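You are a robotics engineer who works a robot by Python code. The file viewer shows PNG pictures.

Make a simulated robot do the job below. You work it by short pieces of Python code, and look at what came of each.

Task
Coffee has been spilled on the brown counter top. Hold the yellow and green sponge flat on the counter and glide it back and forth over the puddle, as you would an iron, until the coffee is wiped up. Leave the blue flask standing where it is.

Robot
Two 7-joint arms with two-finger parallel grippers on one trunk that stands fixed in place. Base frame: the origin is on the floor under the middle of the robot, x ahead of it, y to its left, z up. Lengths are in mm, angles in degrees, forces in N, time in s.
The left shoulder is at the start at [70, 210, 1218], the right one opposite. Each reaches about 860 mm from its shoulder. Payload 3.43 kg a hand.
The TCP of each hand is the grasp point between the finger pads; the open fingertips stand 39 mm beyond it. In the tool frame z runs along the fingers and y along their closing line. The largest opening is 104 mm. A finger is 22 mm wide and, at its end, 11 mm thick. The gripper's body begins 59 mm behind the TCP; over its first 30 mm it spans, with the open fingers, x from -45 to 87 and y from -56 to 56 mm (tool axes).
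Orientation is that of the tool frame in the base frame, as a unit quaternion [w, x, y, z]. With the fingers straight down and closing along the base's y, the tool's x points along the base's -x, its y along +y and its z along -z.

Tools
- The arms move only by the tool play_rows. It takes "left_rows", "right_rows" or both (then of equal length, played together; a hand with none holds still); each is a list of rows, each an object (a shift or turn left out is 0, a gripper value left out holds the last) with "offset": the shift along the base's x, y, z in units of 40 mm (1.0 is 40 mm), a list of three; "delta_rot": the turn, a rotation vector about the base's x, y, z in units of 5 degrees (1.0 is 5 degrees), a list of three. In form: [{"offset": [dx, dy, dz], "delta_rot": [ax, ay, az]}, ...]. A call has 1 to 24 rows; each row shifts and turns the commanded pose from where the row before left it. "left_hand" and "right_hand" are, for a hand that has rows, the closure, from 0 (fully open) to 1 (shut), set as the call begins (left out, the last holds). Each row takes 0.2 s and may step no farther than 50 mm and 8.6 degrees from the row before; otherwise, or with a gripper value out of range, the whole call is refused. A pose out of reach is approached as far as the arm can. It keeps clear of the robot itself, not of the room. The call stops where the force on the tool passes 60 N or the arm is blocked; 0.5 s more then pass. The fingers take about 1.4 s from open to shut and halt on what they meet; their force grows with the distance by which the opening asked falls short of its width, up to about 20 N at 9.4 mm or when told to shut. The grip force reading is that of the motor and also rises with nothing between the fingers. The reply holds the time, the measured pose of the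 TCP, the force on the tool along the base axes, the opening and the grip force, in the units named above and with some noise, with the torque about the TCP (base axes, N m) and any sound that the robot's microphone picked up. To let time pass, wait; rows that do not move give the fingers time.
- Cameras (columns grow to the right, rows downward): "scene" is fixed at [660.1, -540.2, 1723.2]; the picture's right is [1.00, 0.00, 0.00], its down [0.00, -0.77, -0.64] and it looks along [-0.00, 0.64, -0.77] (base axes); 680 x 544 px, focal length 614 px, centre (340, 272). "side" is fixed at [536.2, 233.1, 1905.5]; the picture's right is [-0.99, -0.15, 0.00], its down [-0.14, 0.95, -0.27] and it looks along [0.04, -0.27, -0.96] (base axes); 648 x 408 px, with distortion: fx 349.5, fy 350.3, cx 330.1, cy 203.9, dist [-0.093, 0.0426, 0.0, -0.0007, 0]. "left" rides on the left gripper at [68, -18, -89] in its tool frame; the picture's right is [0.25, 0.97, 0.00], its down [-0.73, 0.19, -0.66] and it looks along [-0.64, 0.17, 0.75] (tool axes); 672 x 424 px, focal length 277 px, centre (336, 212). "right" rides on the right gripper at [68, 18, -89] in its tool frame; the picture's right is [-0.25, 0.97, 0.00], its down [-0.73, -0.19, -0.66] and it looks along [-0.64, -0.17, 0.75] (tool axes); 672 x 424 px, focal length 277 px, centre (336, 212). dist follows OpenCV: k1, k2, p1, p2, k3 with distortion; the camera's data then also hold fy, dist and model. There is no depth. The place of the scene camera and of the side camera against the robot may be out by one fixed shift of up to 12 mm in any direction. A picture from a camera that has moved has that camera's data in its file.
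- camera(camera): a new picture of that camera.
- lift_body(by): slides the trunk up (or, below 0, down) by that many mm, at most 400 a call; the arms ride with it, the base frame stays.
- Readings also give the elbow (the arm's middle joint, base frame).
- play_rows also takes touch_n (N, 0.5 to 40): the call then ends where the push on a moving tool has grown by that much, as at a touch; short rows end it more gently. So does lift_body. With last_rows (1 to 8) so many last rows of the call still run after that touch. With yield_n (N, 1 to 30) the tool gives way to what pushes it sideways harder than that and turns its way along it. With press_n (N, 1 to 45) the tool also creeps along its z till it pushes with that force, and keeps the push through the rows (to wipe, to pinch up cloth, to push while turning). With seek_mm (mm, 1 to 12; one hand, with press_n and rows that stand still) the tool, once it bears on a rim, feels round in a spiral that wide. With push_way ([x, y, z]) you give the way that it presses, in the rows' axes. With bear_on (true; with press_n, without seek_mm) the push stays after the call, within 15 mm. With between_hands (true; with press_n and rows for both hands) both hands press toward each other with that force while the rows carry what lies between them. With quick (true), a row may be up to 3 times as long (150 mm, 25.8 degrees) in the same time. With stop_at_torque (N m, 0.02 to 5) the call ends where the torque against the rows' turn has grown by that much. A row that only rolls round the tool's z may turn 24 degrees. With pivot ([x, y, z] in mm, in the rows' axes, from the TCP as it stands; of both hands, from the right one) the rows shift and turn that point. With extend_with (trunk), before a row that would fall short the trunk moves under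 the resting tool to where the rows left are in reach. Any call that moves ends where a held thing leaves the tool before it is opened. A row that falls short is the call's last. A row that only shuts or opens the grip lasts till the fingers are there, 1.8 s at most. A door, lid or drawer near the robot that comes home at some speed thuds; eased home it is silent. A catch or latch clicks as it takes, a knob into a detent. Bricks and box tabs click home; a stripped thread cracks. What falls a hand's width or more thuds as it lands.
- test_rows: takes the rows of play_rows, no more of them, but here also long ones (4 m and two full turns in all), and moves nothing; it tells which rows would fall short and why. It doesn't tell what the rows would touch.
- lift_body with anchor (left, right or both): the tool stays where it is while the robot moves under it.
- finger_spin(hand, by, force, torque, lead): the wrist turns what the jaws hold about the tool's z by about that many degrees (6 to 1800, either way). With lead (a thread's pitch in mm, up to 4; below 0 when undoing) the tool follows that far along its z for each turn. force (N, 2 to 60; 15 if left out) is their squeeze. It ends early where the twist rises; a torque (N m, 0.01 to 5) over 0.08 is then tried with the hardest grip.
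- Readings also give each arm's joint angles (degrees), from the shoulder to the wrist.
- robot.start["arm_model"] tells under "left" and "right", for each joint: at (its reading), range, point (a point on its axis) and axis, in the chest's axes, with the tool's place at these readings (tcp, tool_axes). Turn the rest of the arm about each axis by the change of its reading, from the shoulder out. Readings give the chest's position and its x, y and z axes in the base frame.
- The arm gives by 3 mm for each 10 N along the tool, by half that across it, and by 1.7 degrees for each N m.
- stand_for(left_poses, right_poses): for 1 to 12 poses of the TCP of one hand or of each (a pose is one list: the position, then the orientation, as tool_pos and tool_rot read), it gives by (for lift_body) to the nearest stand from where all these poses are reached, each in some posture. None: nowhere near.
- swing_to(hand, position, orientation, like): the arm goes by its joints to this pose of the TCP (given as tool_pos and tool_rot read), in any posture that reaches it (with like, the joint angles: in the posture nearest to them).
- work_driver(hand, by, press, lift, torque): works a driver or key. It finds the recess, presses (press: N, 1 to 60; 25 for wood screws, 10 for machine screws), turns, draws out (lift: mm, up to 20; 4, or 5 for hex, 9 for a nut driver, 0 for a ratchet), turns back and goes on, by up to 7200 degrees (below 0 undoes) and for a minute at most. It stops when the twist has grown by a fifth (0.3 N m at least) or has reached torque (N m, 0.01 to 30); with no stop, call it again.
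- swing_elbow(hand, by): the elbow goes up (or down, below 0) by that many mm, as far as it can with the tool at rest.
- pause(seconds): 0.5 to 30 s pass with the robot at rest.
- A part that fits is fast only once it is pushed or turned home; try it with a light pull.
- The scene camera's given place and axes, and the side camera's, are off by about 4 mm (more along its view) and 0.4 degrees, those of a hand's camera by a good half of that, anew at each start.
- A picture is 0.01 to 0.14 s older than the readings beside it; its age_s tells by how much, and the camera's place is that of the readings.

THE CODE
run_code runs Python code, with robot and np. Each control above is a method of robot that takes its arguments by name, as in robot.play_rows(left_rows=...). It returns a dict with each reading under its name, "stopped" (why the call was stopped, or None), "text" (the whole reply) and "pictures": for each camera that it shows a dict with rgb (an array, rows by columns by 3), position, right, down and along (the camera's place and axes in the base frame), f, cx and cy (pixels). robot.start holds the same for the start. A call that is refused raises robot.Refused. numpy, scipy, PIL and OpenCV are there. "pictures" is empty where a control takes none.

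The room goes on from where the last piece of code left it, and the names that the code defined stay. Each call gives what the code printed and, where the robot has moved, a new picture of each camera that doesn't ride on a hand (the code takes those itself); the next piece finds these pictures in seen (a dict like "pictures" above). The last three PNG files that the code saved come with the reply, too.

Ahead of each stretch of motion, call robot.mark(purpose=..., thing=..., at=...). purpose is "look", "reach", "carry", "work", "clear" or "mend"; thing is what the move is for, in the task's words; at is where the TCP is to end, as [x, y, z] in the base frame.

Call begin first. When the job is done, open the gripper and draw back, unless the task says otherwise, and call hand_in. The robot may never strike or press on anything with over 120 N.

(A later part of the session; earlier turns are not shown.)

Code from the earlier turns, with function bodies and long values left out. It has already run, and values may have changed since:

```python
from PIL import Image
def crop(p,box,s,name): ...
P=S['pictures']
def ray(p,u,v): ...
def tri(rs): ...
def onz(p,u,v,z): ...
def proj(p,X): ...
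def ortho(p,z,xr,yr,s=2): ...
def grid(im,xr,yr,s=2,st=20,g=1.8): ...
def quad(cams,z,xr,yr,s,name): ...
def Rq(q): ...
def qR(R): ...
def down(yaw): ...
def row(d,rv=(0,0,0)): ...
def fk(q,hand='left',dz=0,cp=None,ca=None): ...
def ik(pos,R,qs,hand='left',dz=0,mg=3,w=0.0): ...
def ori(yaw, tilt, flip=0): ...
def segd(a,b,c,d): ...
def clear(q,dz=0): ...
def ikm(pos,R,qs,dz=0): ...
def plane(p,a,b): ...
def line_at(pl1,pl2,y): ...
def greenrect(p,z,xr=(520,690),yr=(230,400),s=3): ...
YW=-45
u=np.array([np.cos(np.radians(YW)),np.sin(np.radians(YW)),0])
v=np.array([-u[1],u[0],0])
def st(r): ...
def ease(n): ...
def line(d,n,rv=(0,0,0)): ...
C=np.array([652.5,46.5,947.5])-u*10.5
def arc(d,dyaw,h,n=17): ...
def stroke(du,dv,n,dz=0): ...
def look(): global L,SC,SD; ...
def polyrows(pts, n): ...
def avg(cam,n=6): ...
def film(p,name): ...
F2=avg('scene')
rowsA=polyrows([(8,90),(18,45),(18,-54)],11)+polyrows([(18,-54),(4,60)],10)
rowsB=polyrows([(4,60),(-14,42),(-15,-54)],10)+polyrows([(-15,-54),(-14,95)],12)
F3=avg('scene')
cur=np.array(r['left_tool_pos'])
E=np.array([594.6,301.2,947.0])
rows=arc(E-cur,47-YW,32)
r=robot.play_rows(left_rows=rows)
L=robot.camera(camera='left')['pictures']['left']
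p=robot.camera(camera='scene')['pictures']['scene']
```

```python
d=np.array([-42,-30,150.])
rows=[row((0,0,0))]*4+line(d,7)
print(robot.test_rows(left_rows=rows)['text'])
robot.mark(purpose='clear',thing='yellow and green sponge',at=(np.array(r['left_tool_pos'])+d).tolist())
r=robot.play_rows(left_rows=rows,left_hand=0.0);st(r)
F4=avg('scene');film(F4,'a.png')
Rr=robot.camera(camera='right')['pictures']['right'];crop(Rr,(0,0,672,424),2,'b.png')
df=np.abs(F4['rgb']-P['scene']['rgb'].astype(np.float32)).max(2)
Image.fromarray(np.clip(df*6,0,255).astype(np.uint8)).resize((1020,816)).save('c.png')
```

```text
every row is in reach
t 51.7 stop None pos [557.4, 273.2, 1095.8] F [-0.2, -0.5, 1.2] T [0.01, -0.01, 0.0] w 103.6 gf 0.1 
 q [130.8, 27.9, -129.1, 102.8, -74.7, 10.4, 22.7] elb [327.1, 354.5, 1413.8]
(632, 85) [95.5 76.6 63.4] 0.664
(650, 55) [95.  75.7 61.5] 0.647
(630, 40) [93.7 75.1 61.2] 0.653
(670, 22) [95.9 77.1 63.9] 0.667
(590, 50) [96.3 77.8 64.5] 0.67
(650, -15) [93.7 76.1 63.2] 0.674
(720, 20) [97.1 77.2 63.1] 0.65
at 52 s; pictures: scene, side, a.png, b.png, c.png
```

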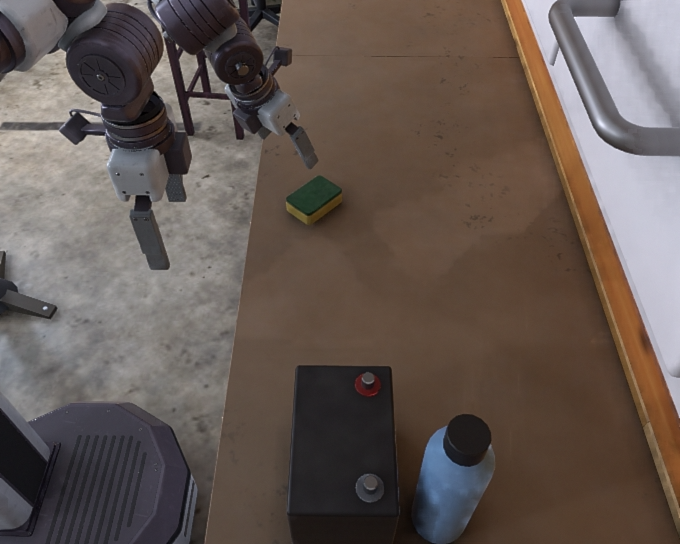

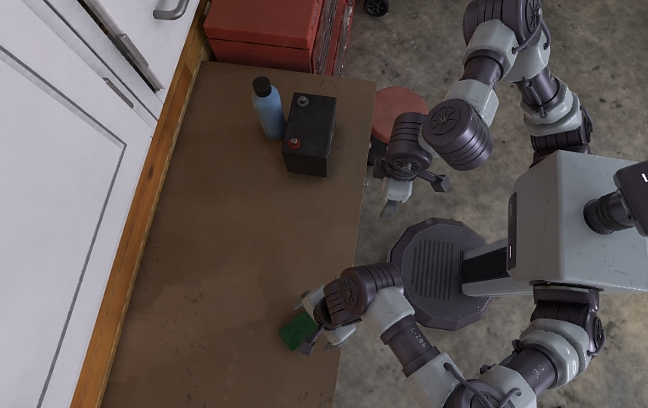

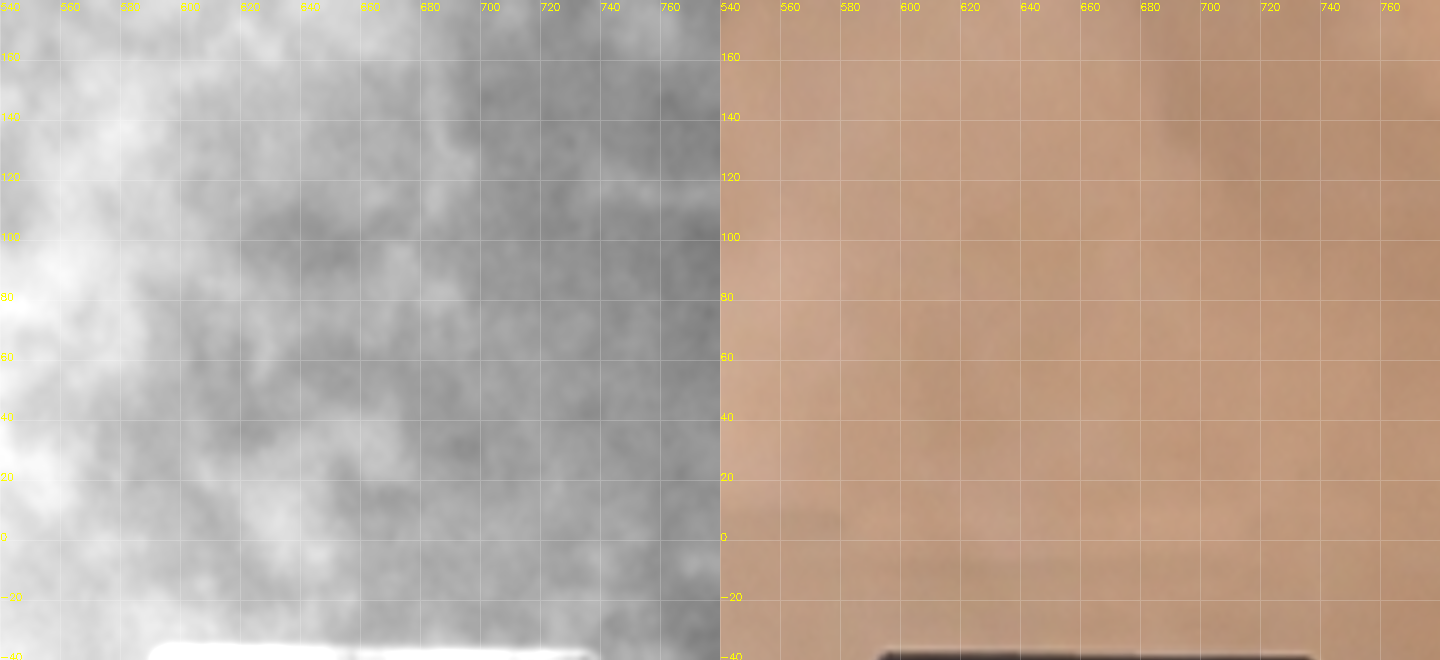

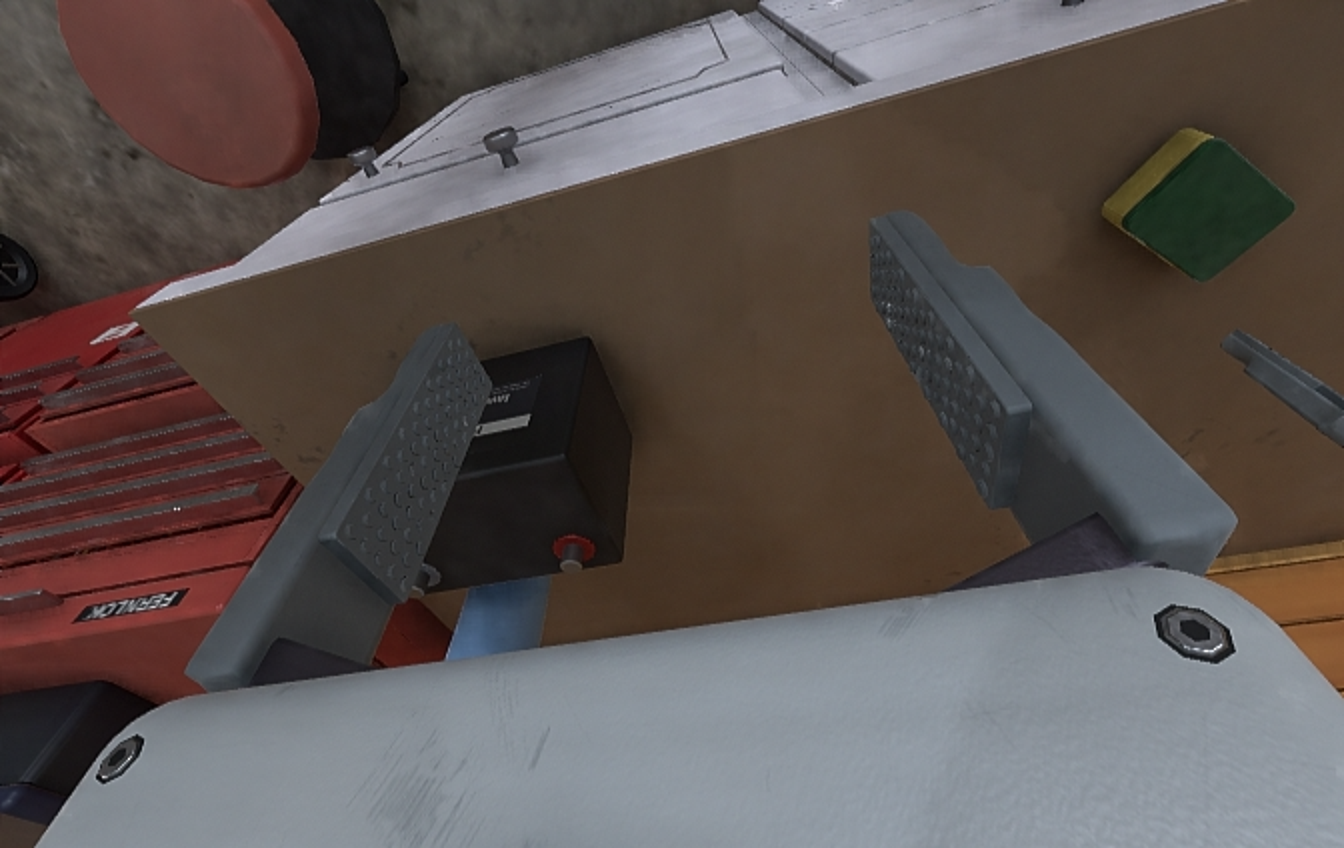

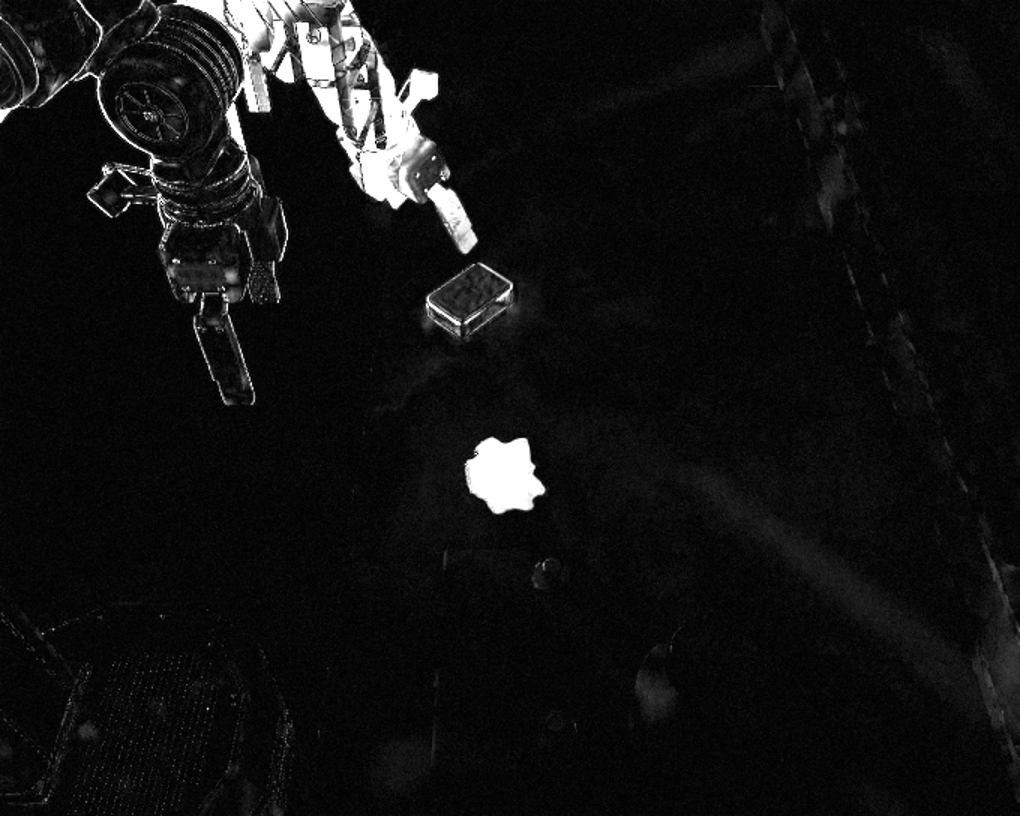

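Request:
hand_in()

```text
Handed in.
```

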